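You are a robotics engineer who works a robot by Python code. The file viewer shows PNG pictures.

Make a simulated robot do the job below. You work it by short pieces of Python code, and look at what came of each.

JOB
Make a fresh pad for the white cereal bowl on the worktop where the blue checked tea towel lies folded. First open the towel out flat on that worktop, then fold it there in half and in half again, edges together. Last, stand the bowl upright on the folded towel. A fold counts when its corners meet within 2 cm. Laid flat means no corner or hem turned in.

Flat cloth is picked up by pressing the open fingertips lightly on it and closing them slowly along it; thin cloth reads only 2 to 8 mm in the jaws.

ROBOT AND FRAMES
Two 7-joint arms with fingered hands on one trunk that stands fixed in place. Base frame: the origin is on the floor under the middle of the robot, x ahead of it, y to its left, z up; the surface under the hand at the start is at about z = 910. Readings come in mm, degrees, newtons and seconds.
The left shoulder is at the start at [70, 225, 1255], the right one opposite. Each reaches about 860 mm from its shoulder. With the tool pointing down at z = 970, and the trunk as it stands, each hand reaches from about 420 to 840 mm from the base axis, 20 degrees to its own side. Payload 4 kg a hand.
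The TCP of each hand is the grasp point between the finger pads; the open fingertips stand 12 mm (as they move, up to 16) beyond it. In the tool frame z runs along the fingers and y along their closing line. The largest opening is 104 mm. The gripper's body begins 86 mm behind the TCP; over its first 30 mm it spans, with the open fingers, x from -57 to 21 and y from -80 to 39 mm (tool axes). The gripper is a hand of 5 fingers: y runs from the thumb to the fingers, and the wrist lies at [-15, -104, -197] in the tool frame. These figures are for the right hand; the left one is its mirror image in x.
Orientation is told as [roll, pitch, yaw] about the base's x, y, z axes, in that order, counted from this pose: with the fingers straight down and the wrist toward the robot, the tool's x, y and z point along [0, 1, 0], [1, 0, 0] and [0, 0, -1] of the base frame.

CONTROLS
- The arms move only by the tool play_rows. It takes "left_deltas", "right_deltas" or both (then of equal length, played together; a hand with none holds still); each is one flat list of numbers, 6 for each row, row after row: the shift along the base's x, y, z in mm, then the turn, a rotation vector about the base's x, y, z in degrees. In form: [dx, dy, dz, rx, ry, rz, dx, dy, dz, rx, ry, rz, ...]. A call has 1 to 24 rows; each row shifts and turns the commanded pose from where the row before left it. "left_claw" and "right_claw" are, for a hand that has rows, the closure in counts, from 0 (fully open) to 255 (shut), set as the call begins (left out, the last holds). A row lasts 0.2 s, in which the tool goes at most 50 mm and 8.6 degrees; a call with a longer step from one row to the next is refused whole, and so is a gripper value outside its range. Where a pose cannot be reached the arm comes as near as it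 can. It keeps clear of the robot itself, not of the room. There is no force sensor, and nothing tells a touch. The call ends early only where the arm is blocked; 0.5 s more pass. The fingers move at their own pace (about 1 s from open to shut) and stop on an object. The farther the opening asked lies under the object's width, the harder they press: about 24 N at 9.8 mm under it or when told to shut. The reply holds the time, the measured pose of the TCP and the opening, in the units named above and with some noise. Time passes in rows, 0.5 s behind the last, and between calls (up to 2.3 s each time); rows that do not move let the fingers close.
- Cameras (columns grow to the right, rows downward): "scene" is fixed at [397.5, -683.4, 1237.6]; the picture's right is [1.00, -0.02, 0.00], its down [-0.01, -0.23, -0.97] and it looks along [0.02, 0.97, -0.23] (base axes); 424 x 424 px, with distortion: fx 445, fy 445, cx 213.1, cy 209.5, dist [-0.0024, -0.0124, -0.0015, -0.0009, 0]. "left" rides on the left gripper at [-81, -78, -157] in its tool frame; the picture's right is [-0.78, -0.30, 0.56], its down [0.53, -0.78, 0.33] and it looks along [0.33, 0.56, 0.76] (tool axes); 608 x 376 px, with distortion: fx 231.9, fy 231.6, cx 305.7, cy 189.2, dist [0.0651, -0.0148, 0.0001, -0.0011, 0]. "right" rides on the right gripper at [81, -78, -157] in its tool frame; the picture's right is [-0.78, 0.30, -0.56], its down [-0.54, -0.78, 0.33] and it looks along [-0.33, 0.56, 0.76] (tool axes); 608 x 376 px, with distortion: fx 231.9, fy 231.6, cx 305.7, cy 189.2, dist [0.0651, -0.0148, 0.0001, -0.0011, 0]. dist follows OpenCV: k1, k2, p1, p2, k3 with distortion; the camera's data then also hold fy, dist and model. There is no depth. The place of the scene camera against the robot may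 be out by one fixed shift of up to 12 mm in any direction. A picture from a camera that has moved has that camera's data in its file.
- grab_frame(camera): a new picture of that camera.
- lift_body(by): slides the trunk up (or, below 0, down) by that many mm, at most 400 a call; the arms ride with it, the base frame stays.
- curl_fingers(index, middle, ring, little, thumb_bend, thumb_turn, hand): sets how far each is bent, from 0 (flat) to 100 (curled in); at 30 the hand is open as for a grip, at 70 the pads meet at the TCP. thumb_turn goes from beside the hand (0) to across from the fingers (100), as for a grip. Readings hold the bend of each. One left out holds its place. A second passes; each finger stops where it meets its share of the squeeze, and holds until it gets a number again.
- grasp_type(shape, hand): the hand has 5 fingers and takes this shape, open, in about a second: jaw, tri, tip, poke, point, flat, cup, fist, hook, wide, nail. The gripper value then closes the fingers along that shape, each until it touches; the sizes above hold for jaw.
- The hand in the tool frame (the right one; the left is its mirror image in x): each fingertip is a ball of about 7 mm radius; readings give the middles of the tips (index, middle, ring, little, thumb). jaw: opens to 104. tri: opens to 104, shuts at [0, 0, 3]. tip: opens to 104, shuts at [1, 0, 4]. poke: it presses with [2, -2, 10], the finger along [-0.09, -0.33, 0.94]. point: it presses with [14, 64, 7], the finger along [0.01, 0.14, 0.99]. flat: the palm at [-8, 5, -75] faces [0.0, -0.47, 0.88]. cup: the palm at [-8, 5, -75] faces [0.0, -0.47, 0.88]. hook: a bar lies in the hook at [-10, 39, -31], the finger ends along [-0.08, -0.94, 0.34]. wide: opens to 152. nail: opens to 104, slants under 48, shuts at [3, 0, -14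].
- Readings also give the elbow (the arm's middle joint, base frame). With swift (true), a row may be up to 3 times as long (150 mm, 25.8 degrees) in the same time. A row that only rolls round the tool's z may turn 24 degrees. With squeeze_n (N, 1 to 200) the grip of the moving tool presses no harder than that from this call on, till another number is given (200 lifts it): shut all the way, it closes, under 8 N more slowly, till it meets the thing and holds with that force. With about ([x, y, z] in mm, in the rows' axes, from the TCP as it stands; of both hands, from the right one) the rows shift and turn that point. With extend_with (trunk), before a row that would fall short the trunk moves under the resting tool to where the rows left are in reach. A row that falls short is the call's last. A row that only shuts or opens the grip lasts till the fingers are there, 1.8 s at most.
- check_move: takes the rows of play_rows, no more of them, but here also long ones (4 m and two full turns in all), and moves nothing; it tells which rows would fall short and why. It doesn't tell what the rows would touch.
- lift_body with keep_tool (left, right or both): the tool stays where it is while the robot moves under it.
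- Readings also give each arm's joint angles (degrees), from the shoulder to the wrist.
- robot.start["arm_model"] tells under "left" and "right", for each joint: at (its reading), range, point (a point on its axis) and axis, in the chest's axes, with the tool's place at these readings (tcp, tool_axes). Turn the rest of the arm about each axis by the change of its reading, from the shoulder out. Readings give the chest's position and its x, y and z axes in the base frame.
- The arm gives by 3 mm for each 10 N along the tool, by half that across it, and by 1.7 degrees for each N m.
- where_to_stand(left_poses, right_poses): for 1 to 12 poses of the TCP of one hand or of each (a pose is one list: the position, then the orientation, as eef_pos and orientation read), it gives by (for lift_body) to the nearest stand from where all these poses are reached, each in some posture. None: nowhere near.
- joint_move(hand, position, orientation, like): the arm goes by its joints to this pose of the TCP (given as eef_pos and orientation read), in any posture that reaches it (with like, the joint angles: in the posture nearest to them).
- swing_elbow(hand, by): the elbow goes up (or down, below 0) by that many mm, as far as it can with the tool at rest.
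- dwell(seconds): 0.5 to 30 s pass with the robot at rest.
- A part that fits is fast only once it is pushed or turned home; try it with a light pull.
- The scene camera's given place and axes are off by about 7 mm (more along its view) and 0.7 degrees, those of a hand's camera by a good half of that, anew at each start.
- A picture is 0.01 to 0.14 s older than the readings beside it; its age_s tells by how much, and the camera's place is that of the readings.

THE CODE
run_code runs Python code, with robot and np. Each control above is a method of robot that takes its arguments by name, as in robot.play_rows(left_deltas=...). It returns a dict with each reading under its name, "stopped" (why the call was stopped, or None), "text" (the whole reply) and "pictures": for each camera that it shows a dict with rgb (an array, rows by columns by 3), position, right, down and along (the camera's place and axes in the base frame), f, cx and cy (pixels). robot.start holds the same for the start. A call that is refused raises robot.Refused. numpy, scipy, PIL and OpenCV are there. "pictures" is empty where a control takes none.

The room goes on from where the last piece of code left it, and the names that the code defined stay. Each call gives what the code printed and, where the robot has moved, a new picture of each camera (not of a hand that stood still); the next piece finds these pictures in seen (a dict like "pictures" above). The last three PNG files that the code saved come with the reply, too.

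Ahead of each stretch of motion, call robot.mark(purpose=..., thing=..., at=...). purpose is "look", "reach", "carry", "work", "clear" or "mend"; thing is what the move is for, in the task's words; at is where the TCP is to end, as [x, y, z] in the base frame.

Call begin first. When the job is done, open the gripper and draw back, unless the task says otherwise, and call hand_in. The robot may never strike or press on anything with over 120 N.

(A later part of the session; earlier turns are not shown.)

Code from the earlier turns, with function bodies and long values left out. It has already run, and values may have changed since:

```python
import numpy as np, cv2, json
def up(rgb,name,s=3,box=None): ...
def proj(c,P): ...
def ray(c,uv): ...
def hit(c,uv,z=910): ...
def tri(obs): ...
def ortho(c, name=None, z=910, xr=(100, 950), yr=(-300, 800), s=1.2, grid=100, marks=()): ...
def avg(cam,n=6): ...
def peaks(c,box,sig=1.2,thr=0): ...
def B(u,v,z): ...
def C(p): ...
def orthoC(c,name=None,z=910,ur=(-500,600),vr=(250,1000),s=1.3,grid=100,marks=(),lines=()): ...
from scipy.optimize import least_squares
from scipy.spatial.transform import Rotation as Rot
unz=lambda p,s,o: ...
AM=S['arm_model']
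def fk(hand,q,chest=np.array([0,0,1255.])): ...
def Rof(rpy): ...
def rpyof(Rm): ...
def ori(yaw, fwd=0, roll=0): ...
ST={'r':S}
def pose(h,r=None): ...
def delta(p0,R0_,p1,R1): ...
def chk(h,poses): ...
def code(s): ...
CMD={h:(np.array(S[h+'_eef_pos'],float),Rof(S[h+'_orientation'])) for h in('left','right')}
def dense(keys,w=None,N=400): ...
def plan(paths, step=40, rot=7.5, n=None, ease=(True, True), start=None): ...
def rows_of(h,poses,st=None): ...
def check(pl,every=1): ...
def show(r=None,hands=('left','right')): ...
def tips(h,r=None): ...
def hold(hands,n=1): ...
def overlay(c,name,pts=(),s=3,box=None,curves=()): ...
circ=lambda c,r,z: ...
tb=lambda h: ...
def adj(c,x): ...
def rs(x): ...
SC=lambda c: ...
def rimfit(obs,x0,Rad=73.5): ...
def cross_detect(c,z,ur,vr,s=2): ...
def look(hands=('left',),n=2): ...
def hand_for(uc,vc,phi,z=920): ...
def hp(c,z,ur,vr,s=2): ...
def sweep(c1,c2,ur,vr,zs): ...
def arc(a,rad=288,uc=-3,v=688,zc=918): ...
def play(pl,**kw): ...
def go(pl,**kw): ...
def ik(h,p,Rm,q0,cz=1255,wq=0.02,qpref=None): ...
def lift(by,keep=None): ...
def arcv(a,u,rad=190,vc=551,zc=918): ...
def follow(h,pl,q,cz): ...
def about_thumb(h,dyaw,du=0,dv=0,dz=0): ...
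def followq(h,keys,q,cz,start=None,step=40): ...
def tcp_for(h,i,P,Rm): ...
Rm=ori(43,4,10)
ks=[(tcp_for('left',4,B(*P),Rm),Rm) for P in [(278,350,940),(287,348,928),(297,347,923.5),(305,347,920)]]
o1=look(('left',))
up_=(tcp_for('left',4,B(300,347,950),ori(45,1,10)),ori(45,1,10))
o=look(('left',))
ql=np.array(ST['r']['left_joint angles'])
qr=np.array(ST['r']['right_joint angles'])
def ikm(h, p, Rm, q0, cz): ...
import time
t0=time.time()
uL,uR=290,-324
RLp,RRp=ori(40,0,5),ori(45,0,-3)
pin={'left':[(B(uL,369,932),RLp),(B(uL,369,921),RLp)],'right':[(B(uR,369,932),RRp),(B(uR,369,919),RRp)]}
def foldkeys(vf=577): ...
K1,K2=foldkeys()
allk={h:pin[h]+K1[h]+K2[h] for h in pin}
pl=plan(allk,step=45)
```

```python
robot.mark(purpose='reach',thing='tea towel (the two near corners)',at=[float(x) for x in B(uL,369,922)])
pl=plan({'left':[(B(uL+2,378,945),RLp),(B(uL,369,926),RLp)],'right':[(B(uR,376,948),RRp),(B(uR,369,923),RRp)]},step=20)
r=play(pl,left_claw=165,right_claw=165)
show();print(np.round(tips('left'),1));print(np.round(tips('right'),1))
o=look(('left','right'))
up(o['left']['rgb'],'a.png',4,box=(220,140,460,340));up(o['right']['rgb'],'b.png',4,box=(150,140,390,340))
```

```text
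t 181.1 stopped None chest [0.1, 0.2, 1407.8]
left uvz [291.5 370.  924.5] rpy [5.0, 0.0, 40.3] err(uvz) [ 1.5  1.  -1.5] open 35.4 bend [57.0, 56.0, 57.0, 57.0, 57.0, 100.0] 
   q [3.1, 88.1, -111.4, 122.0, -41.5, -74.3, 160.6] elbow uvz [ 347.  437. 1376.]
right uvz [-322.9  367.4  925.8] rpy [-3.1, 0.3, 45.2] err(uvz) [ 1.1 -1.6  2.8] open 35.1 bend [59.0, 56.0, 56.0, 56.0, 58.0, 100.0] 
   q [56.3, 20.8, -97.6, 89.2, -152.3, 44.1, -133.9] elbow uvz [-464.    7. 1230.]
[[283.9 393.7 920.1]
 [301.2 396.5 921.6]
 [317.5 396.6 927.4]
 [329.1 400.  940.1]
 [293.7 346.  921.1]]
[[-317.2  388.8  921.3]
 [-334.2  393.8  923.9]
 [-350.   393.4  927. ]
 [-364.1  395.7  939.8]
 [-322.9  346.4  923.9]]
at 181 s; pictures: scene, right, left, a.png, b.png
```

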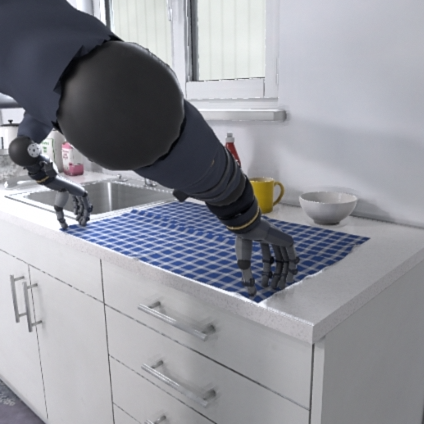

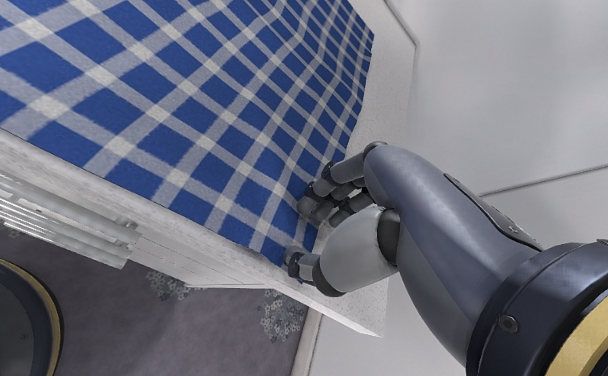

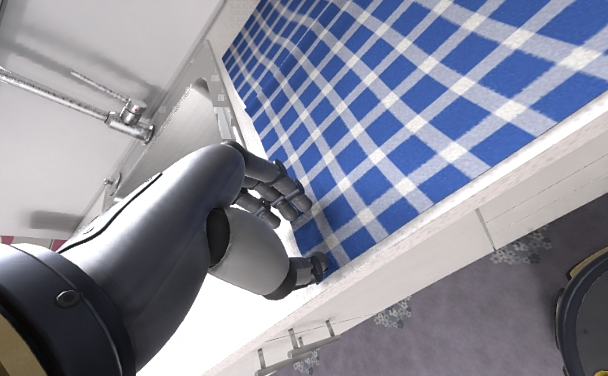

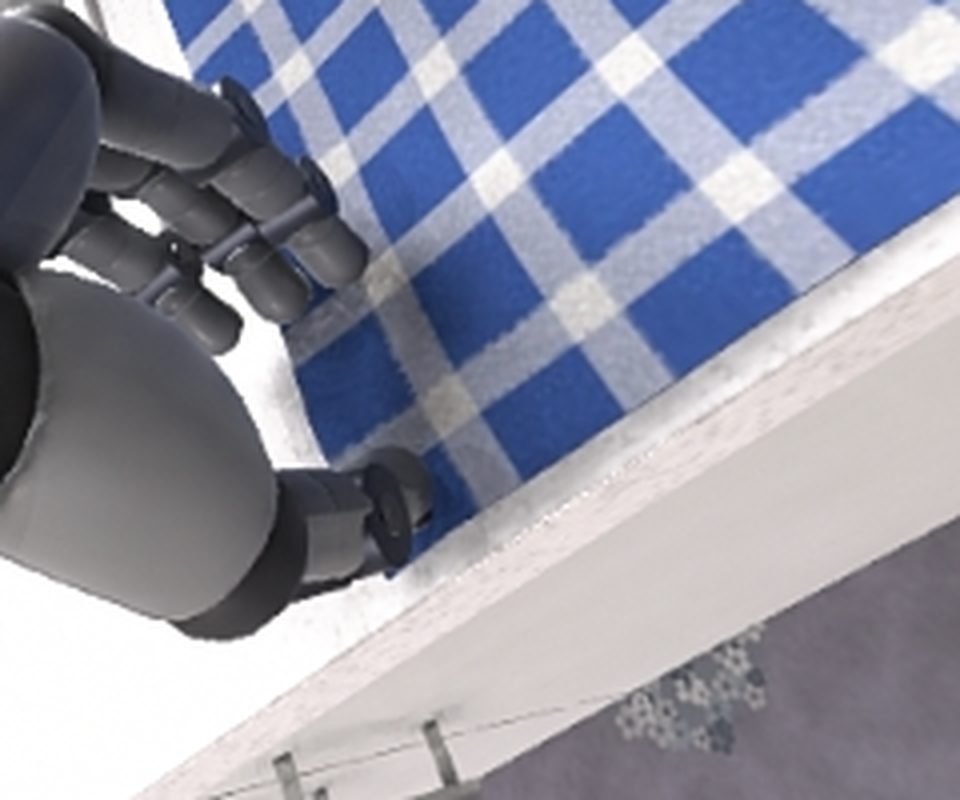

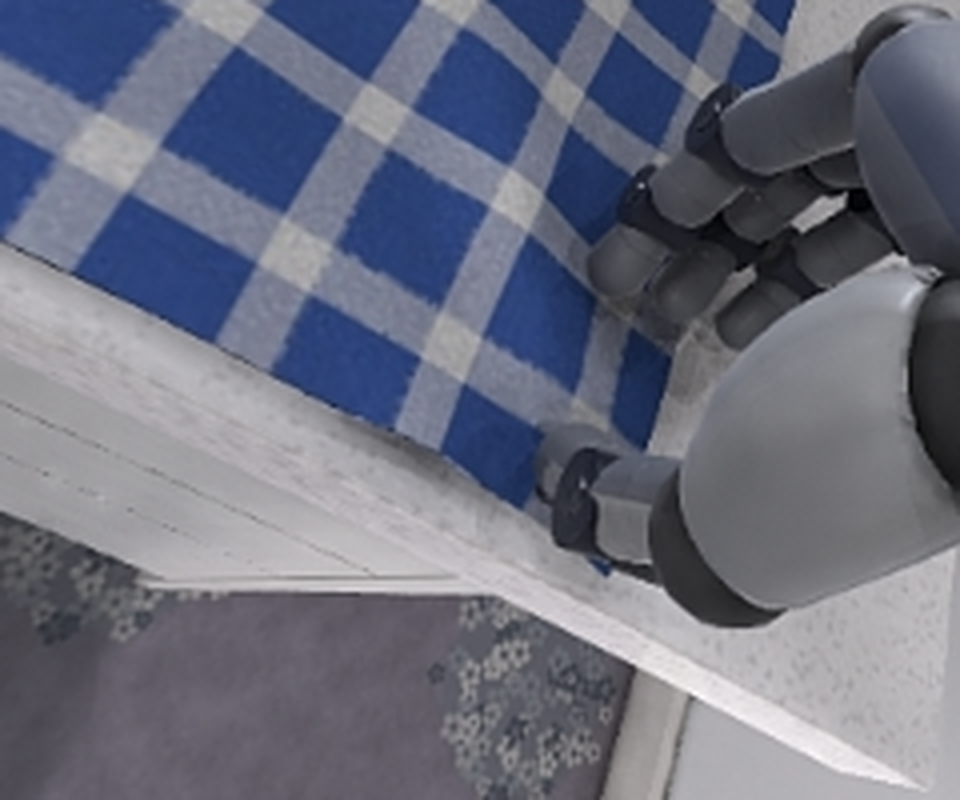

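```python
RRp=ori(45,1,-2)
zl,zr=920.5,916.0
for it in range(3):
    r=play(plan({'left':[(B(uL,368,zl),RLp)],'right':[(B(uR,369,zr),RRp)]},n=2 if it==0 else 1))
    el=C(pose('left')[0]-CMD['left'][0])[2];er=C(pose('right')[0]-CMD['right'][0])[2]
    print(zl,zr,round(el,1),round(er,1),np.round(tips('left')[:,2],1),np.round(tips('right')[:,2],1),r['left_orientation'],r['right_orientation'])
    okl=el>0.6;okr=er>4.3
    if okl and okr: break
    if not okl: zl-=1.8
    if not okr: zr-=1.8
show()
```

```text
920.5 916.0 2.4 7.0 [918.6 919.5 926.  938.2 920.1] [919.3 919.9 924.3 936.8 919.4] [4.9, -0.3, 40.2] [-2.1, -0.8, 45.4]
t 182.0 stopped None chest [-1.6, -1.1, 1406.5]
left uvz [290.4 369.6 922.9] rpy [4.9, -0.3, 40.2] err(uvz) [0.4 1.6 2.4] open 36.3 bend [55.0, 56.0, 56.0, 56.0, 56.0, 100.0] 
   q [2.9, 87.4, -111.5, 121.4, -41.7, -74.9, 161.0] elbow uvz [ 343.  437. 1373.]
right uvz [-323.4  368.   923. ] rpy [-2.1, -0.8, 45.4] err(uvz) [ 0.6 -1.   7. ] open 36.5 bend [56.0, 56.0, 56.0, 56.0, 56.0, 100.0] 
   q [55.8, 21.1, -97.4, 88.4, -152.5, 42.0, -133.9] elbow uvz [-466.    1. 1229.]
at 182 s; pictures: scene
```

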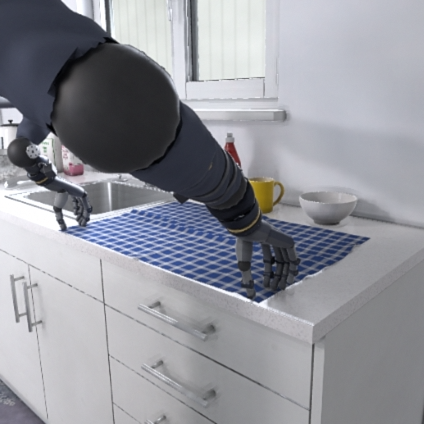

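```python
r=play({'left':[(B(uL,369,921.6),RLp)],'right':[(B(uR,370,917.6),RRp)]},left_claw=205,right_claw=205)
print(r['left_opening'],r['right_opening'])
r=play(hold(['left','right'],1),left_claw=255,right_claw=255)
show();print(np.round(tips('left'),1));print(np.round(tips('right'),1))
o=look(('left','right'))
up(o['left']['rgb'],'a.png',5,box=(220,150,420,320));up(o['right']['rgb'],'b.png',5,box=(190,150,390,320))
```

```text
25.4 27.7
t 183.5 stopped None chest [0.1, 0.7, 1407.4]
left uvz [292.  368.4 922.3] rpy [5.0, 0.1, 40.1] err(uvz) [ 2.  -0.6  0.7] open 12.9 bend [68.0, 67.0, 68.0, 68.0, 67.0, 100.0] 
   q [2.9, 87.5, -111.4, 121.5, -41.5, -74.4, 160.8] elbow uvz [ 347.  439. 1372.]
right uvz [-322.6  371.5  920.3] rpy [-2.2, -0.9, 45.2] err(uvz) [1.4 1.5 2.7] open 15.4 bend [70.0, 68.0, 67.0, 67.0, 66.0, 100.0] 
   q [55.6, 20.9, -97.4, 88.1, -152.8, 41.9, -133.8] elbow uvz [-460.    2. 1224.]
[[285.8 380.4 920.1]
 [302.3 381.4 919.7]
 [318.8 380.5 924.7]
 [331.8 383.6 938.3]
 [291.3 366.5 923.8]]
[[-315.7  383.6  918.3]
 [-333.7  383.6  919. ]
 [-349.9  383.1  921.5]
 [-364.5  385.1  934.5]
 [-320.7  368.8  922.2]]
at 184 s; pictures: scene, right, left, a.png, b.png
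```

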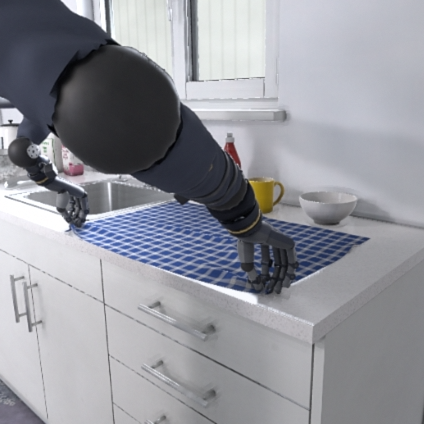

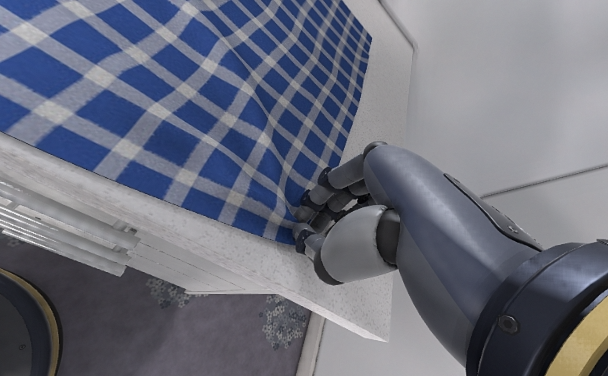

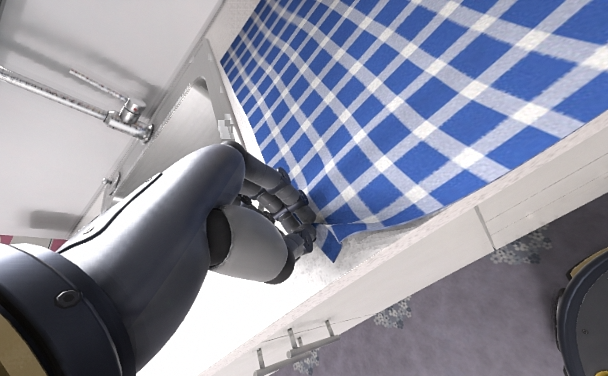

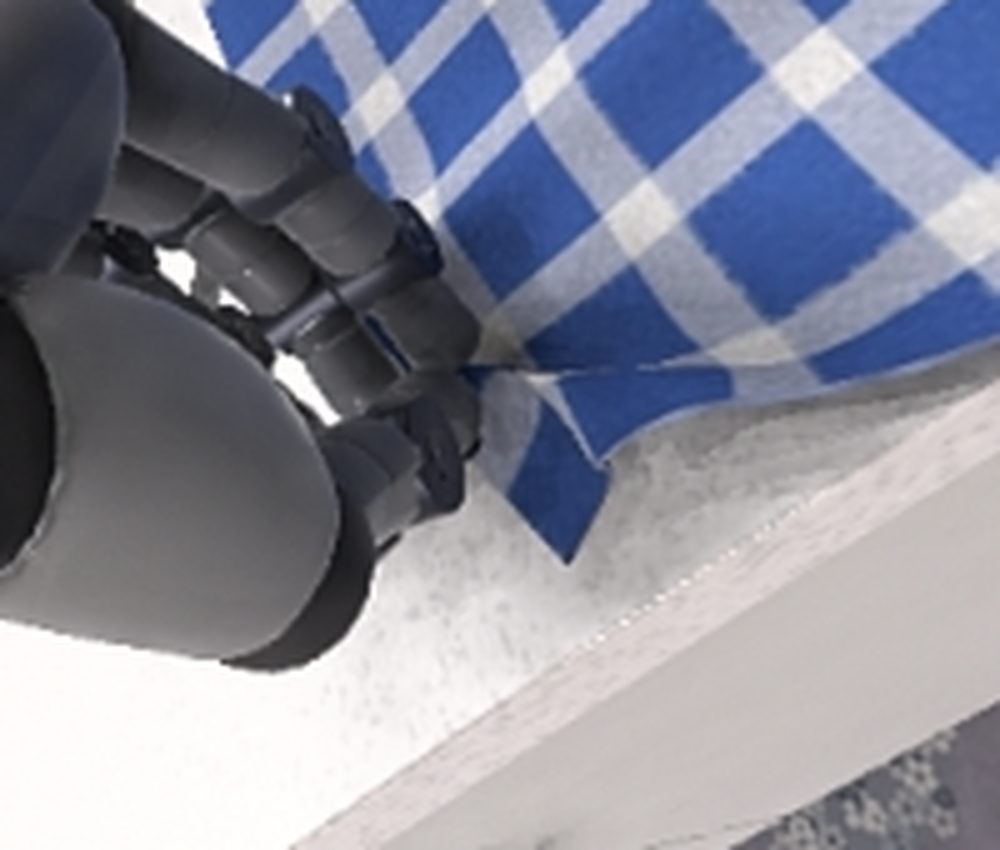

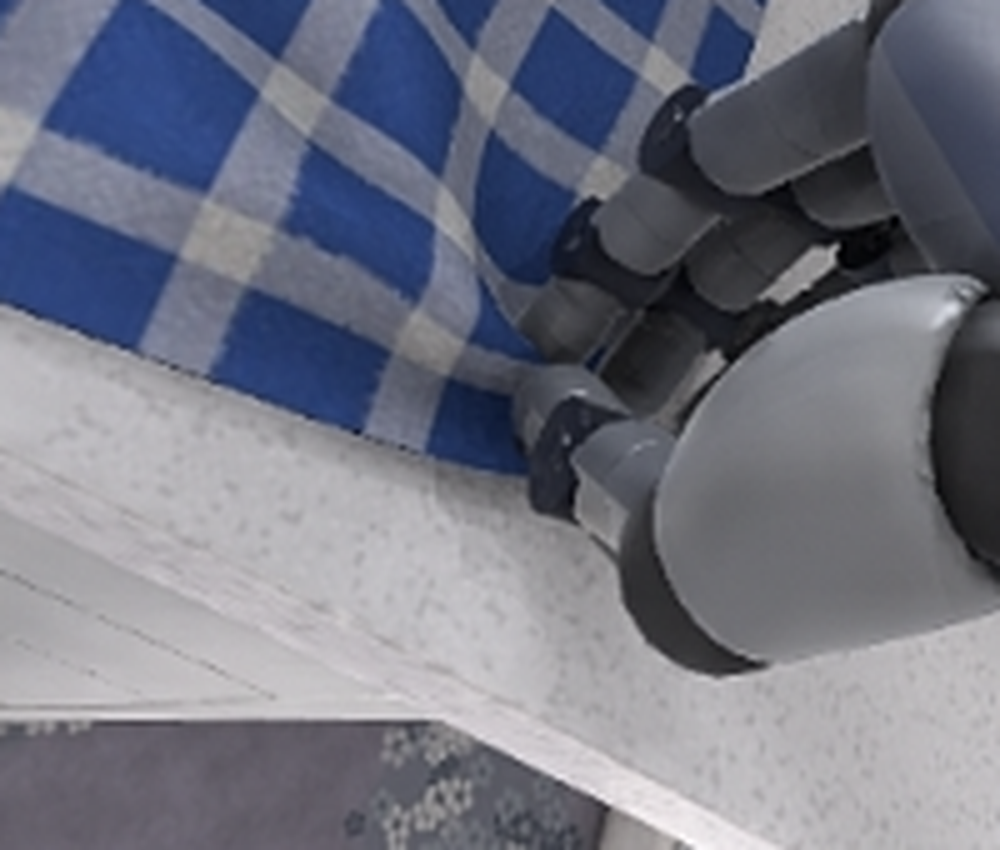

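```python
robot.mark(purpose='work',thing='tea towel (first fold)',at=[float(x) for x in B(uL,515,945)])
r=play(hold(['left','right'],1))
print(r['left_opening'],r['right_opening'])
r=play(plan({h:K1[h][:1] for h in K1},step=16))
show()
o=look(('left','right'))
up(o['left']['rgb'],'a.png',4,box=(220,120,470,330));up(o['right']['rgb'],'b.png',4,box=(140,120,390,330))
up(o['scene']['rgb'],'c.png',3,box=(30,130,390,330))
```

```text
8.9 8.2
t 185.9 stopped None chest [0.4, -0.3, 1407.8]
left uvz [289.4 362.3 960. ] rpy [5.1, -1.9, 32.2] err(uvz) [0.4 2.3 0. ] open 3.4 bend [66.0, 68.0, 71.0, 71.0, 70.0, 100.0] 
   q [0.4, 92.2, -113.7, 125.9, -51.8, -77.6, 158.0] elbow uvz [ 349.  437. 1404.]
right uvz [-322.6  360.3  959.6] rpy [-3.3, -1.9, 45.3] err(uvz) [0.4 0.3 0.6] open 1.0 bend [67.0, 72.0, 71.0, 71.0, 71.0, 100.0] 
   q [56.8, 24.6, -94.7, 96.9, -153.5, 47.7, -133.6] elbow uvz [-476.  -14. 1237.]
at 187 s; pictures: scene, right, left, a.png, b.png, c.png
```

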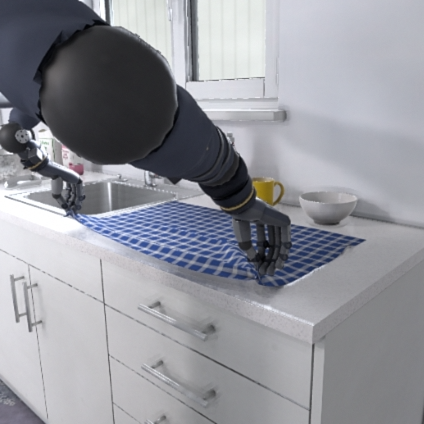

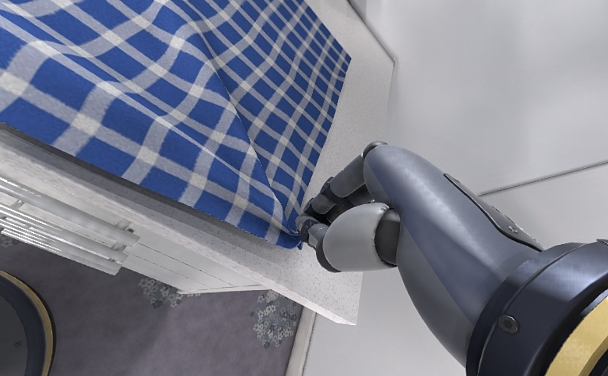

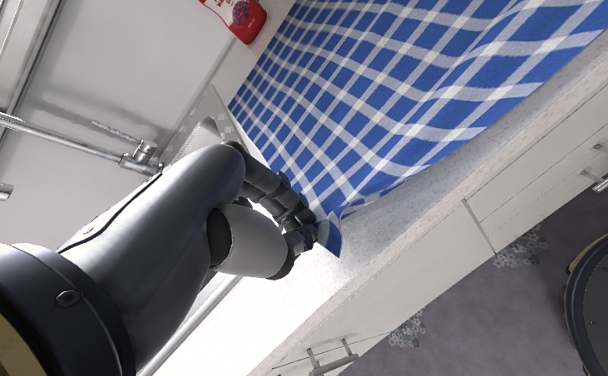

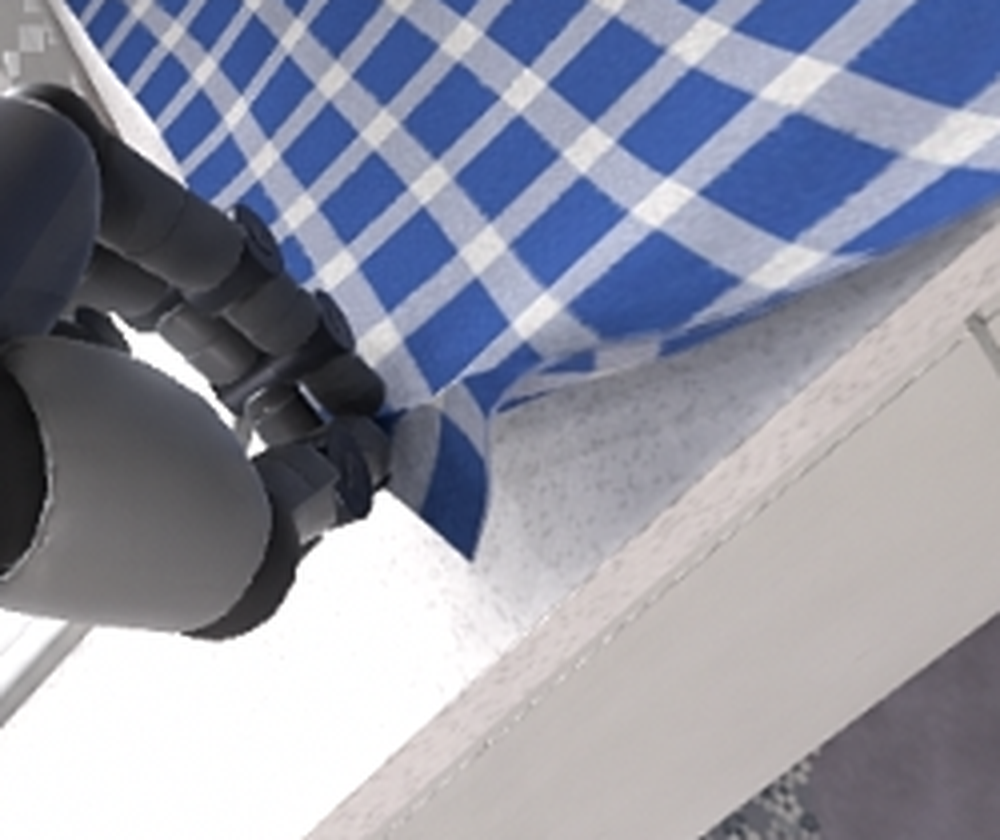

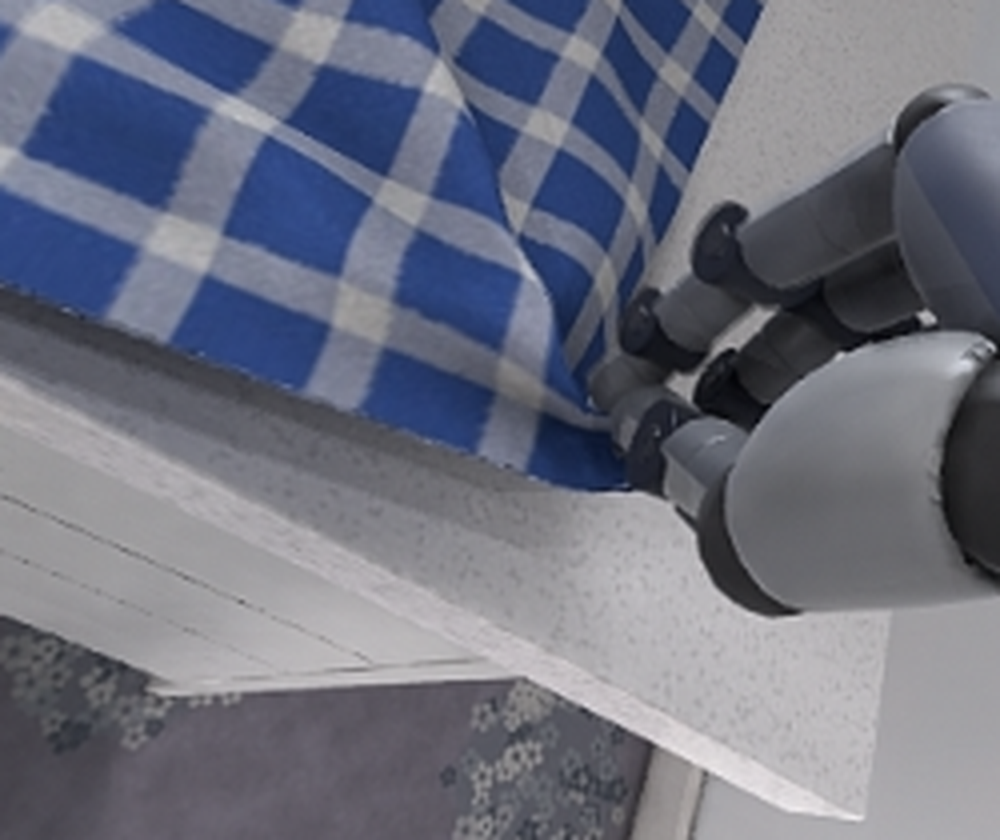

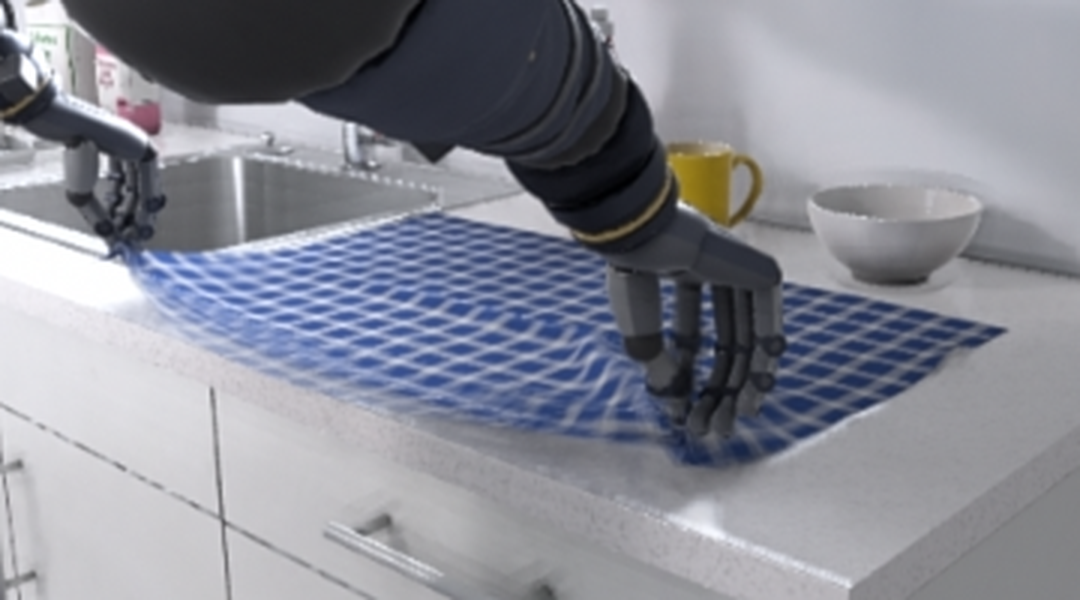

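```python
o=look(('left','right'))
up(o['left']['rgb'],'a.png',4,box=(220,120,470,330));up(o['right']['rgb'],'b.png',4,box=(140,120,390,330))
up(o['scene']['rgb'],'c.png',3,box=(30,130,390,330))
```

```text
at 189 s; pictures: a.png, b.png, c.png
```

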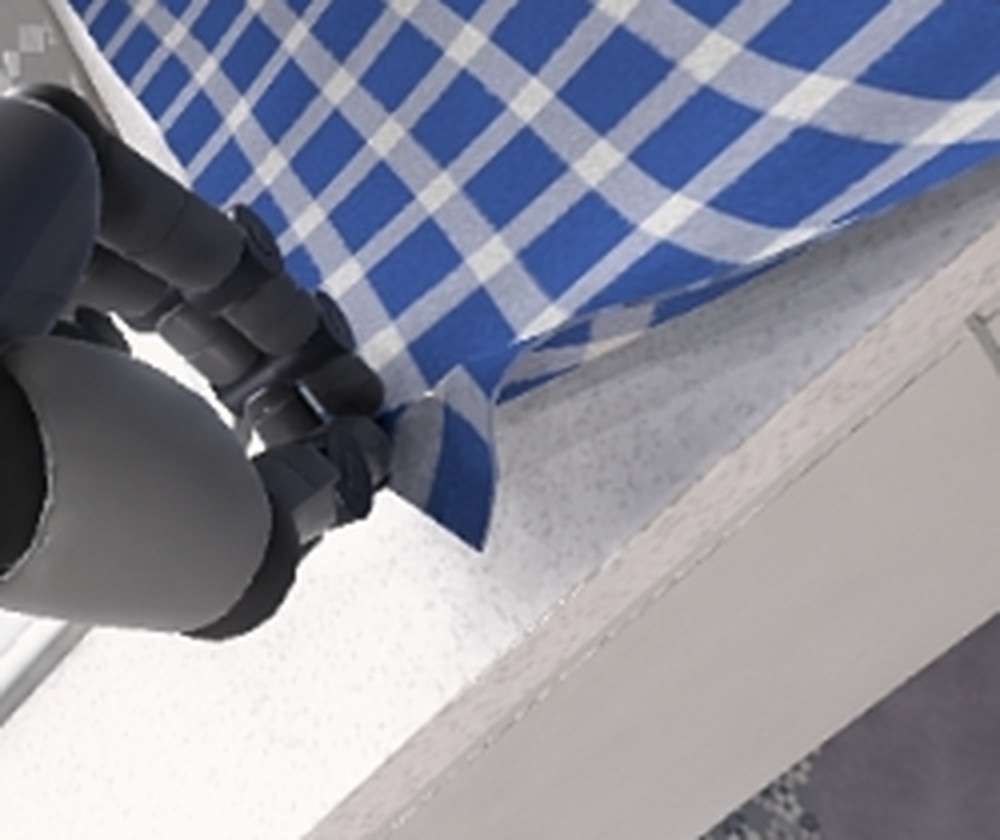

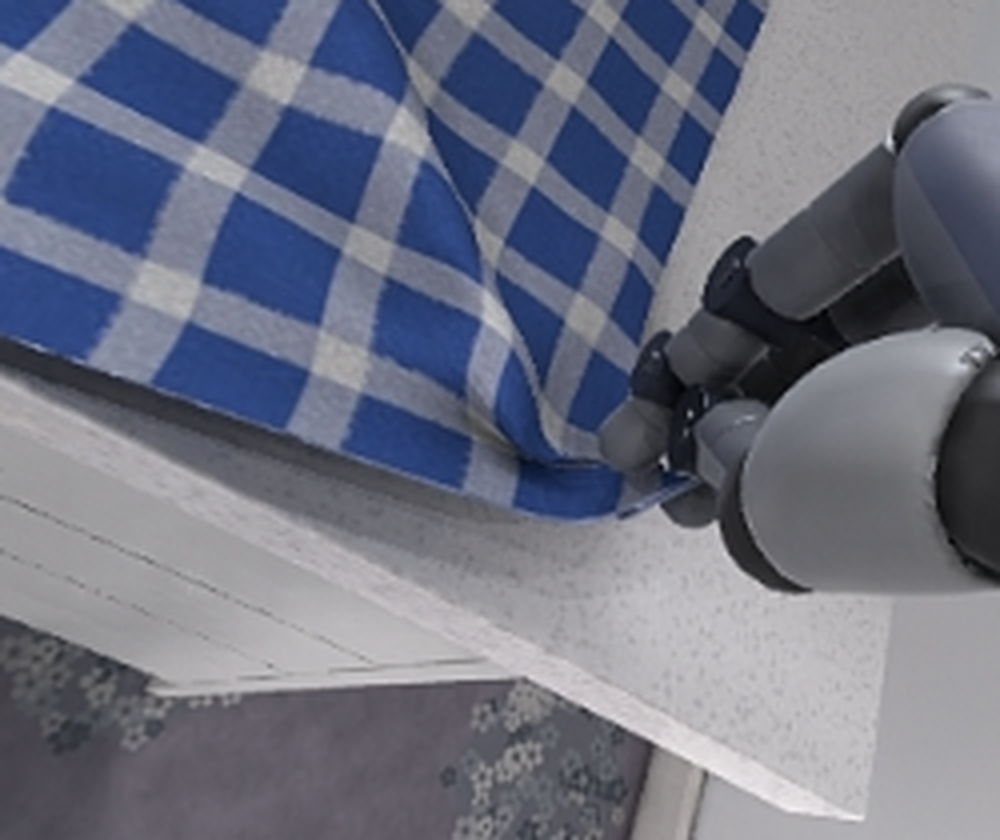

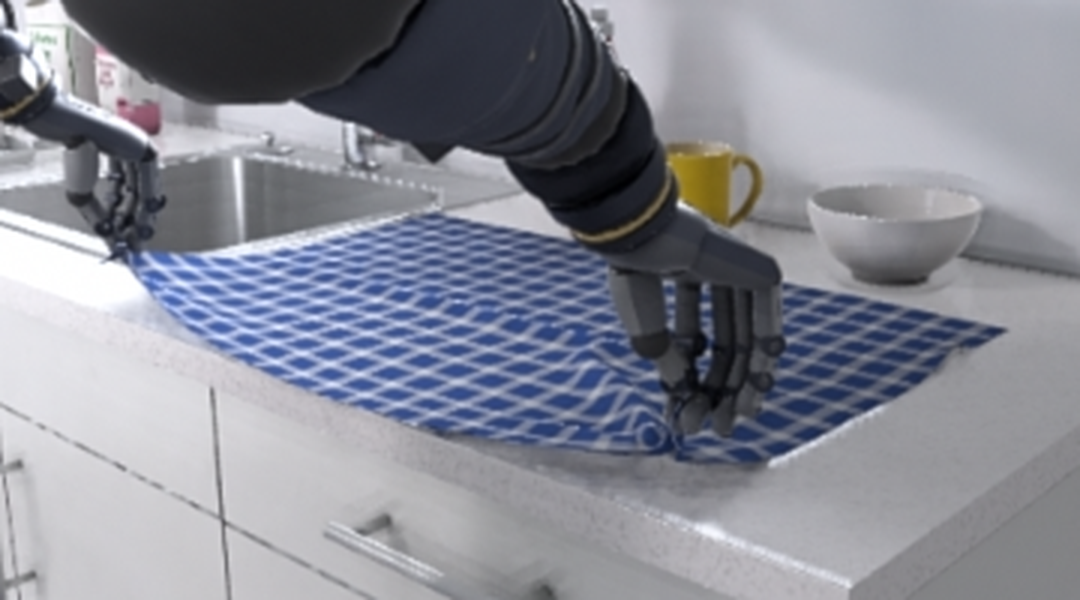

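```python
g=robot.grab_frame(camera='right')
for h in ('left','right'):
    print(h,g[h+'_opening'],g[h+'_bend'],g[h+'_fingertips'])
print(g['t'])
up(avg('right',3)['rgb'],'a.png',9,box=(250,180,350,270))
up(avg('scene',4)['rgb'],'b.png',10,box=(215,230,305,300))
```

```text
Traceback (most recent call last):
  File "code96", line 3, in <module>
    print(h,g[h+'_opening'],g[h+'_bend'],g[h+'_fingertips'])
            ~^^^^^^^^^^^^^^
KeyError: 'left_opening'
at 189 s; pictures: none, as the robot has not moved
```

```python
g=robot.dwell(seconds=0.5);ST['r']=g
for h in ('left','right'):
    print(h,g[h+'_opening'],g[h+'_bend'],g[h+'_fingertips'])
up(avg('right',3)['rgb'],'a.png',9,box=(250,180,350,270))
up(avg('scene',4)['rgb'],'b.png',10,box=(215,230,305,300))
```

```text
left 3.4 [66.0, 68.0, 71.0, 71.0, 70.0, 100.0] [[-4.5, 11.8, 3.9], [11.1, 9.7, 3.1], [28.0, 4.1, -0.5], [42.6, 5.4, -12.2], [-0.2, -3.4, -0.1]]
right 0.2 [72.0, 74.0, 72.0, 72.0, 80.0, 100.0] [[4.9, 0.0, 1.6], [-11.4, -5.2, -0.7], [-27.8, 0.4, 0.2], [-42.7, 1.6, -11.8], [-3.0, 10.7, -4.8]]
at 189 s; pictures: scene, a.png, b.png
```

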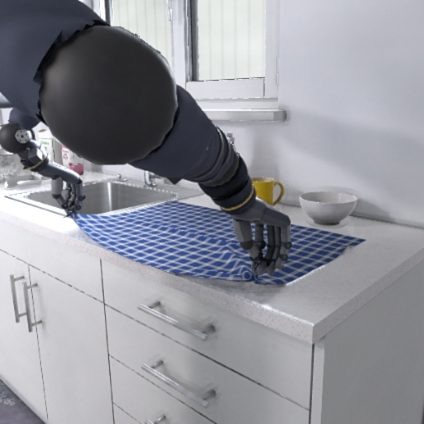

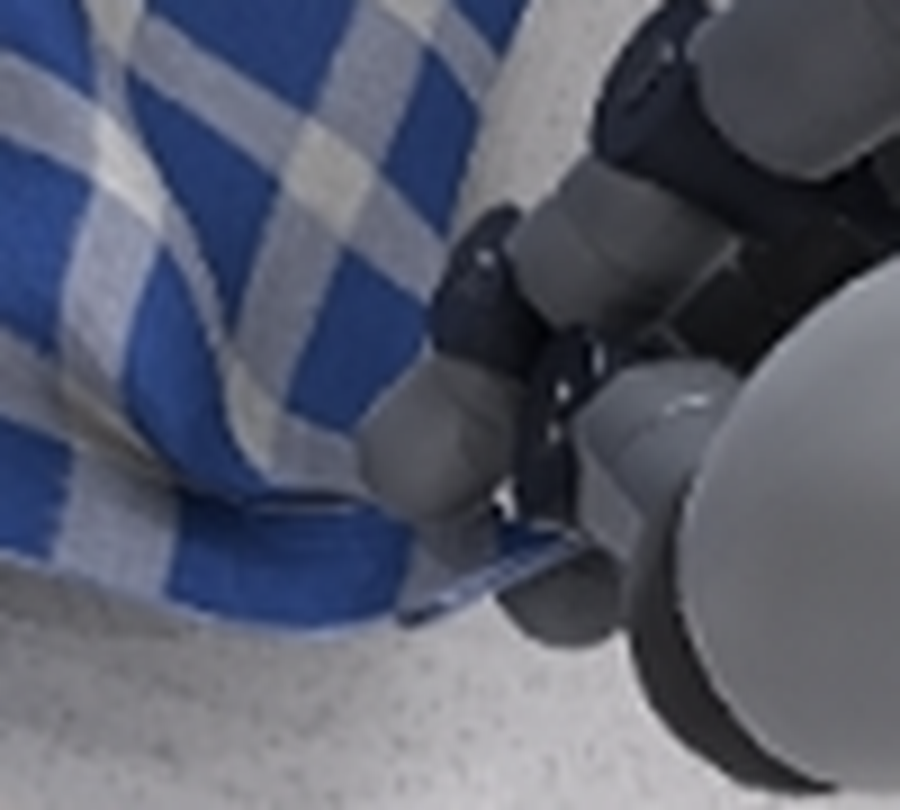

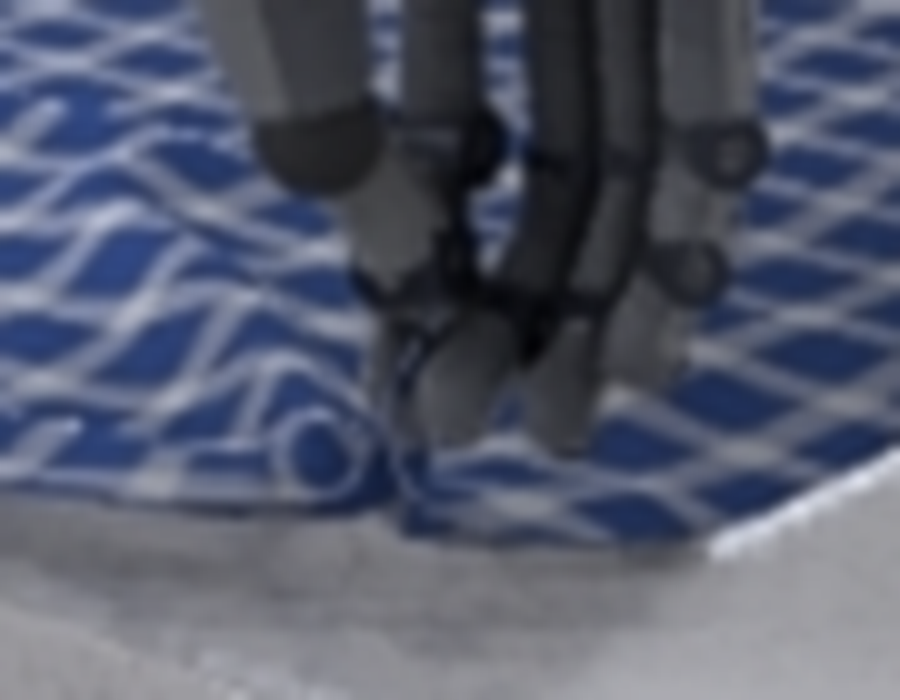

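```python
K={'left':[(B(291,322,1040),ori(14,6,5)),(B(291,282,1086),ori(2,8,4))],
   'right':[(B(-325,312,1045),ori(45,6,-3)),(B(-325,264,1100),ori(45,8,-3))]}
r=go(plan(K,step=24))
show()
r=robot.dwell(seconds=0.5);ST['r']=r
o=look(('left','right'))
orthoC(o['right'],'a.png',z=909,ur=(-480,120),vr=(200,850),s=1.3,grid=50)
orthoC(o['left'],'b.png',z=911,ur=(-180,420),vr=(200,850),s=1.3,grid=50)
up(o['scene']['rgb'],'c.png',2.5)
```

```text
t 191.8 stopped None chest [0.5, -0.1, 1407.9]
left uvz [ 292.6  284.  1084.8] rpy [4.2, -7.8, 1.6] err(uvz) [ 1.6  2.  -1.2] open 3.2 bend [66.0, 69.0, 71.0, 71.0, 70.0, 100.0] 
   q [-14.5, 99.0, -127.6, 129.8, -94.4, -95.1, 146.4] elbow uvz [ 345.  436. 1444.]
right uvz [-325.3  264.4 1101.5] rpy [-3.0, -7.7, 45.4] err(uvz) [-0.3  0.4  1.5] open 0.2 bend [73.0, 74.0, 72.0, 72.0, 79.0, 100.0] 
   q [64.0, 45.6, -89.5, 131.6, -150.8, 58.6, -129.4] elbow uvz [-521. -111. 1299.]
at 192 s; pictures: scene, right, left, a.png, b.png, c.png
```

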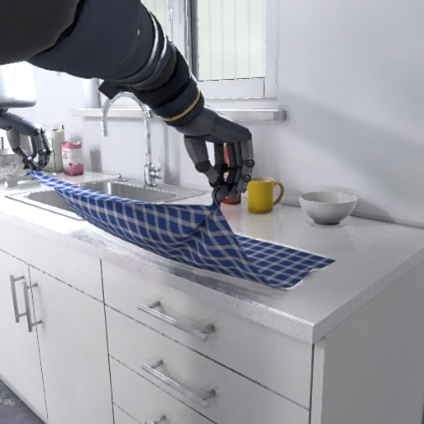

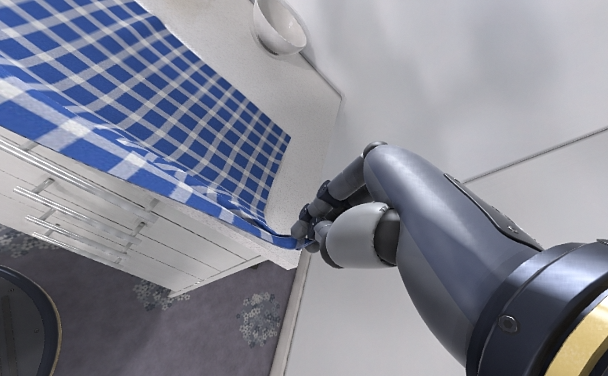

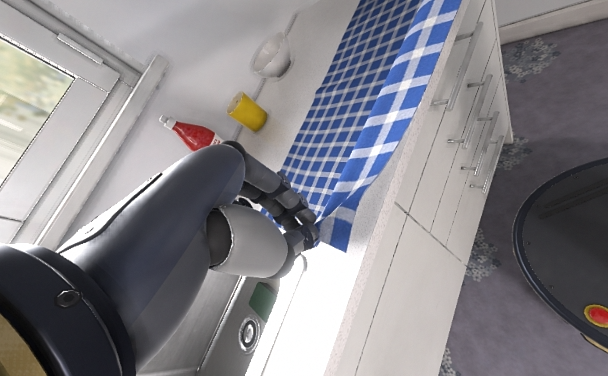

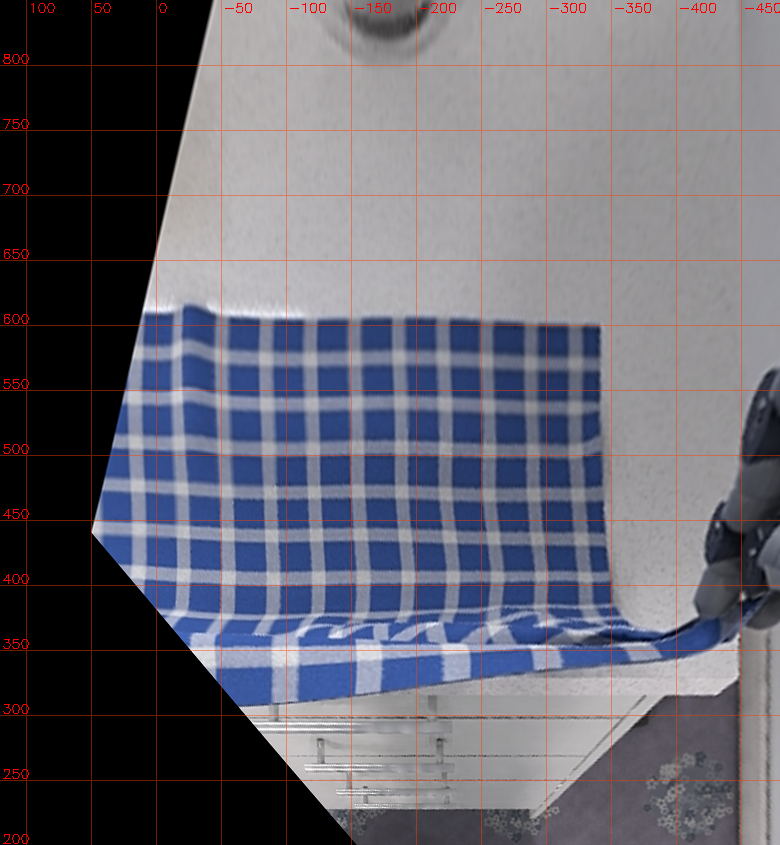

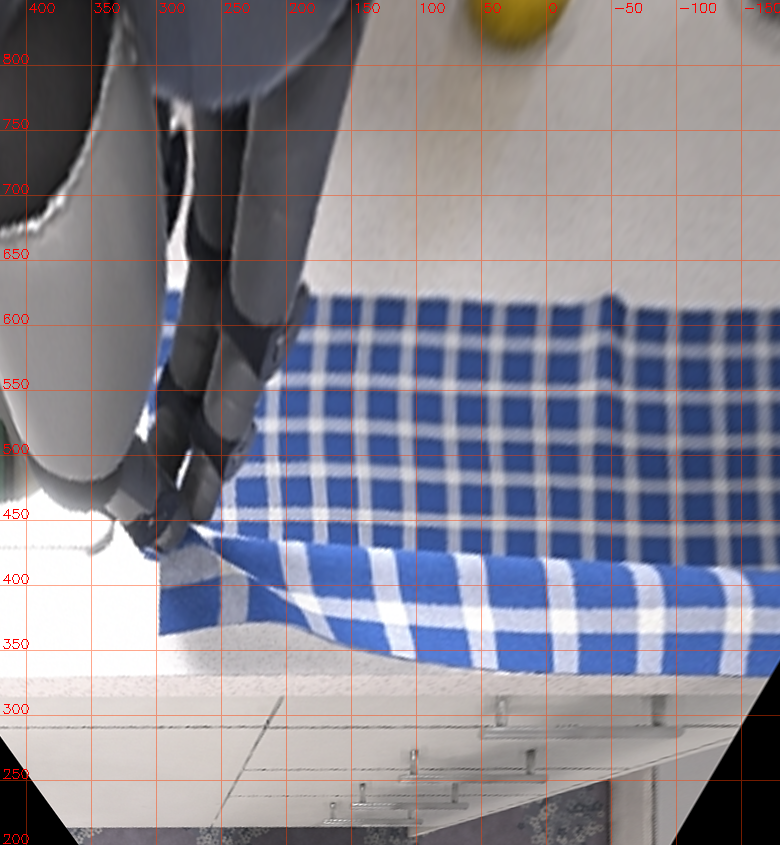

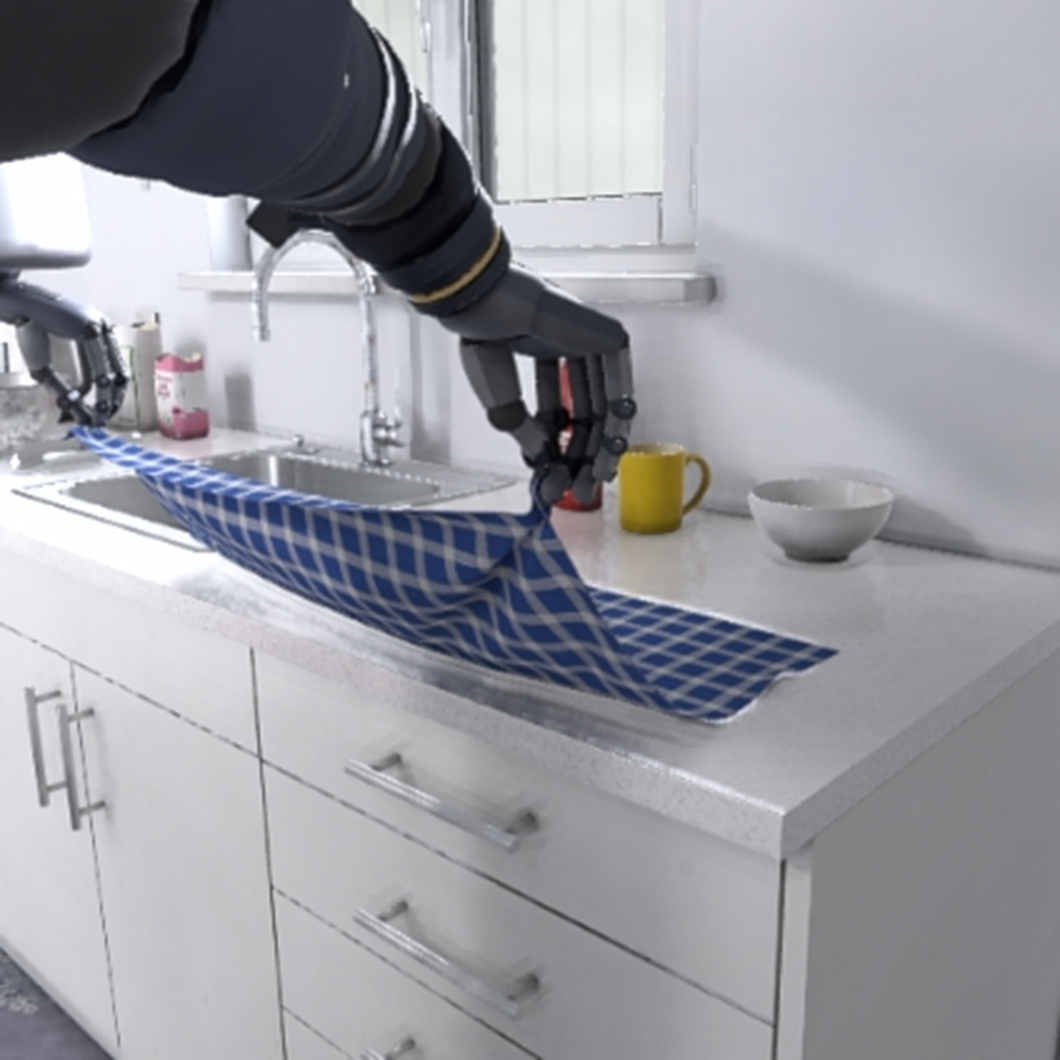

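```python
Ka={'left':[(B(291,262,1108),ori(0,9,4))],'right':[(B(-325,254,1112),ori(45,8,-3))]}
Kb={'left':[(B(291,345,1092),ori(2,13,7)),(B(291,420,1066),ori(15,10,8)),(B(291,470,1020),ori(33,4,6)),(B(291,497,972),ori(45,0,4))],
    'right':[(B(-326,345,1116),ori(45,8,-3)),(B(-326,430,1090),ori(44,6,-3)),(B(-326,492,1034),ori(43,4,-3)),(B(-326,526,974),ori(42,4,-3))]}
pa=plan(Ka,step=18);pb=plan(Kb,step=26,start={h:Ka[h][-1] for h in Ka})
pl={h:pa[h]+pb[h] for h in pa};print(len(pl['left']))
r=go(pl)
show()
r=robot.dwell(seconds=0.5);ST['r']=r
o=look(('left','right'))
orthoC(o['right'],'a.png',z=910,ur=(-450,50),vr=(280,700),s=2,grid=50)
orthoC(o['left'],'b.png',z=912,ur=(-100,400),vr=(280,700),s=2,grid=50)
up(o['scene']['rgb'],'c.png',3,box=(30,130,390,330))
```

```text
19
t 196.6 stopped None chest [-0.1, 0.9, 1404.6]
left uvz [292.2 499.6 973.9] rpy [4.1, 0.0, 45.1] err(uvz) [1.2 2.6 1.9] open 1.9 bend [64.0, 70.0, 71.0, 71.0, 73.0, 100.0] 
   q [-4.2, 105.8, -86.3, 120.8, -30.4, -50.1, 161.9] elbow uvz [ 332.  442. 1476.]
right uvz [-326.3  524.9  975.6] rpy [-3.1, -3.9, 42.3] err(uvz) [-0.3 -1.1  1.6] open 0.2 bend [73.0, 74.0, 72.0, 72.0, 78.0, 100.0] 
   q [63.3, -1.6, -92.6, 57.0, -136.9, 38.7, -146.5] elbow uvz [-395.  119. 1255.]
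at 198 s; pictures: scene, right, left, a.png, b.png, c.png
```

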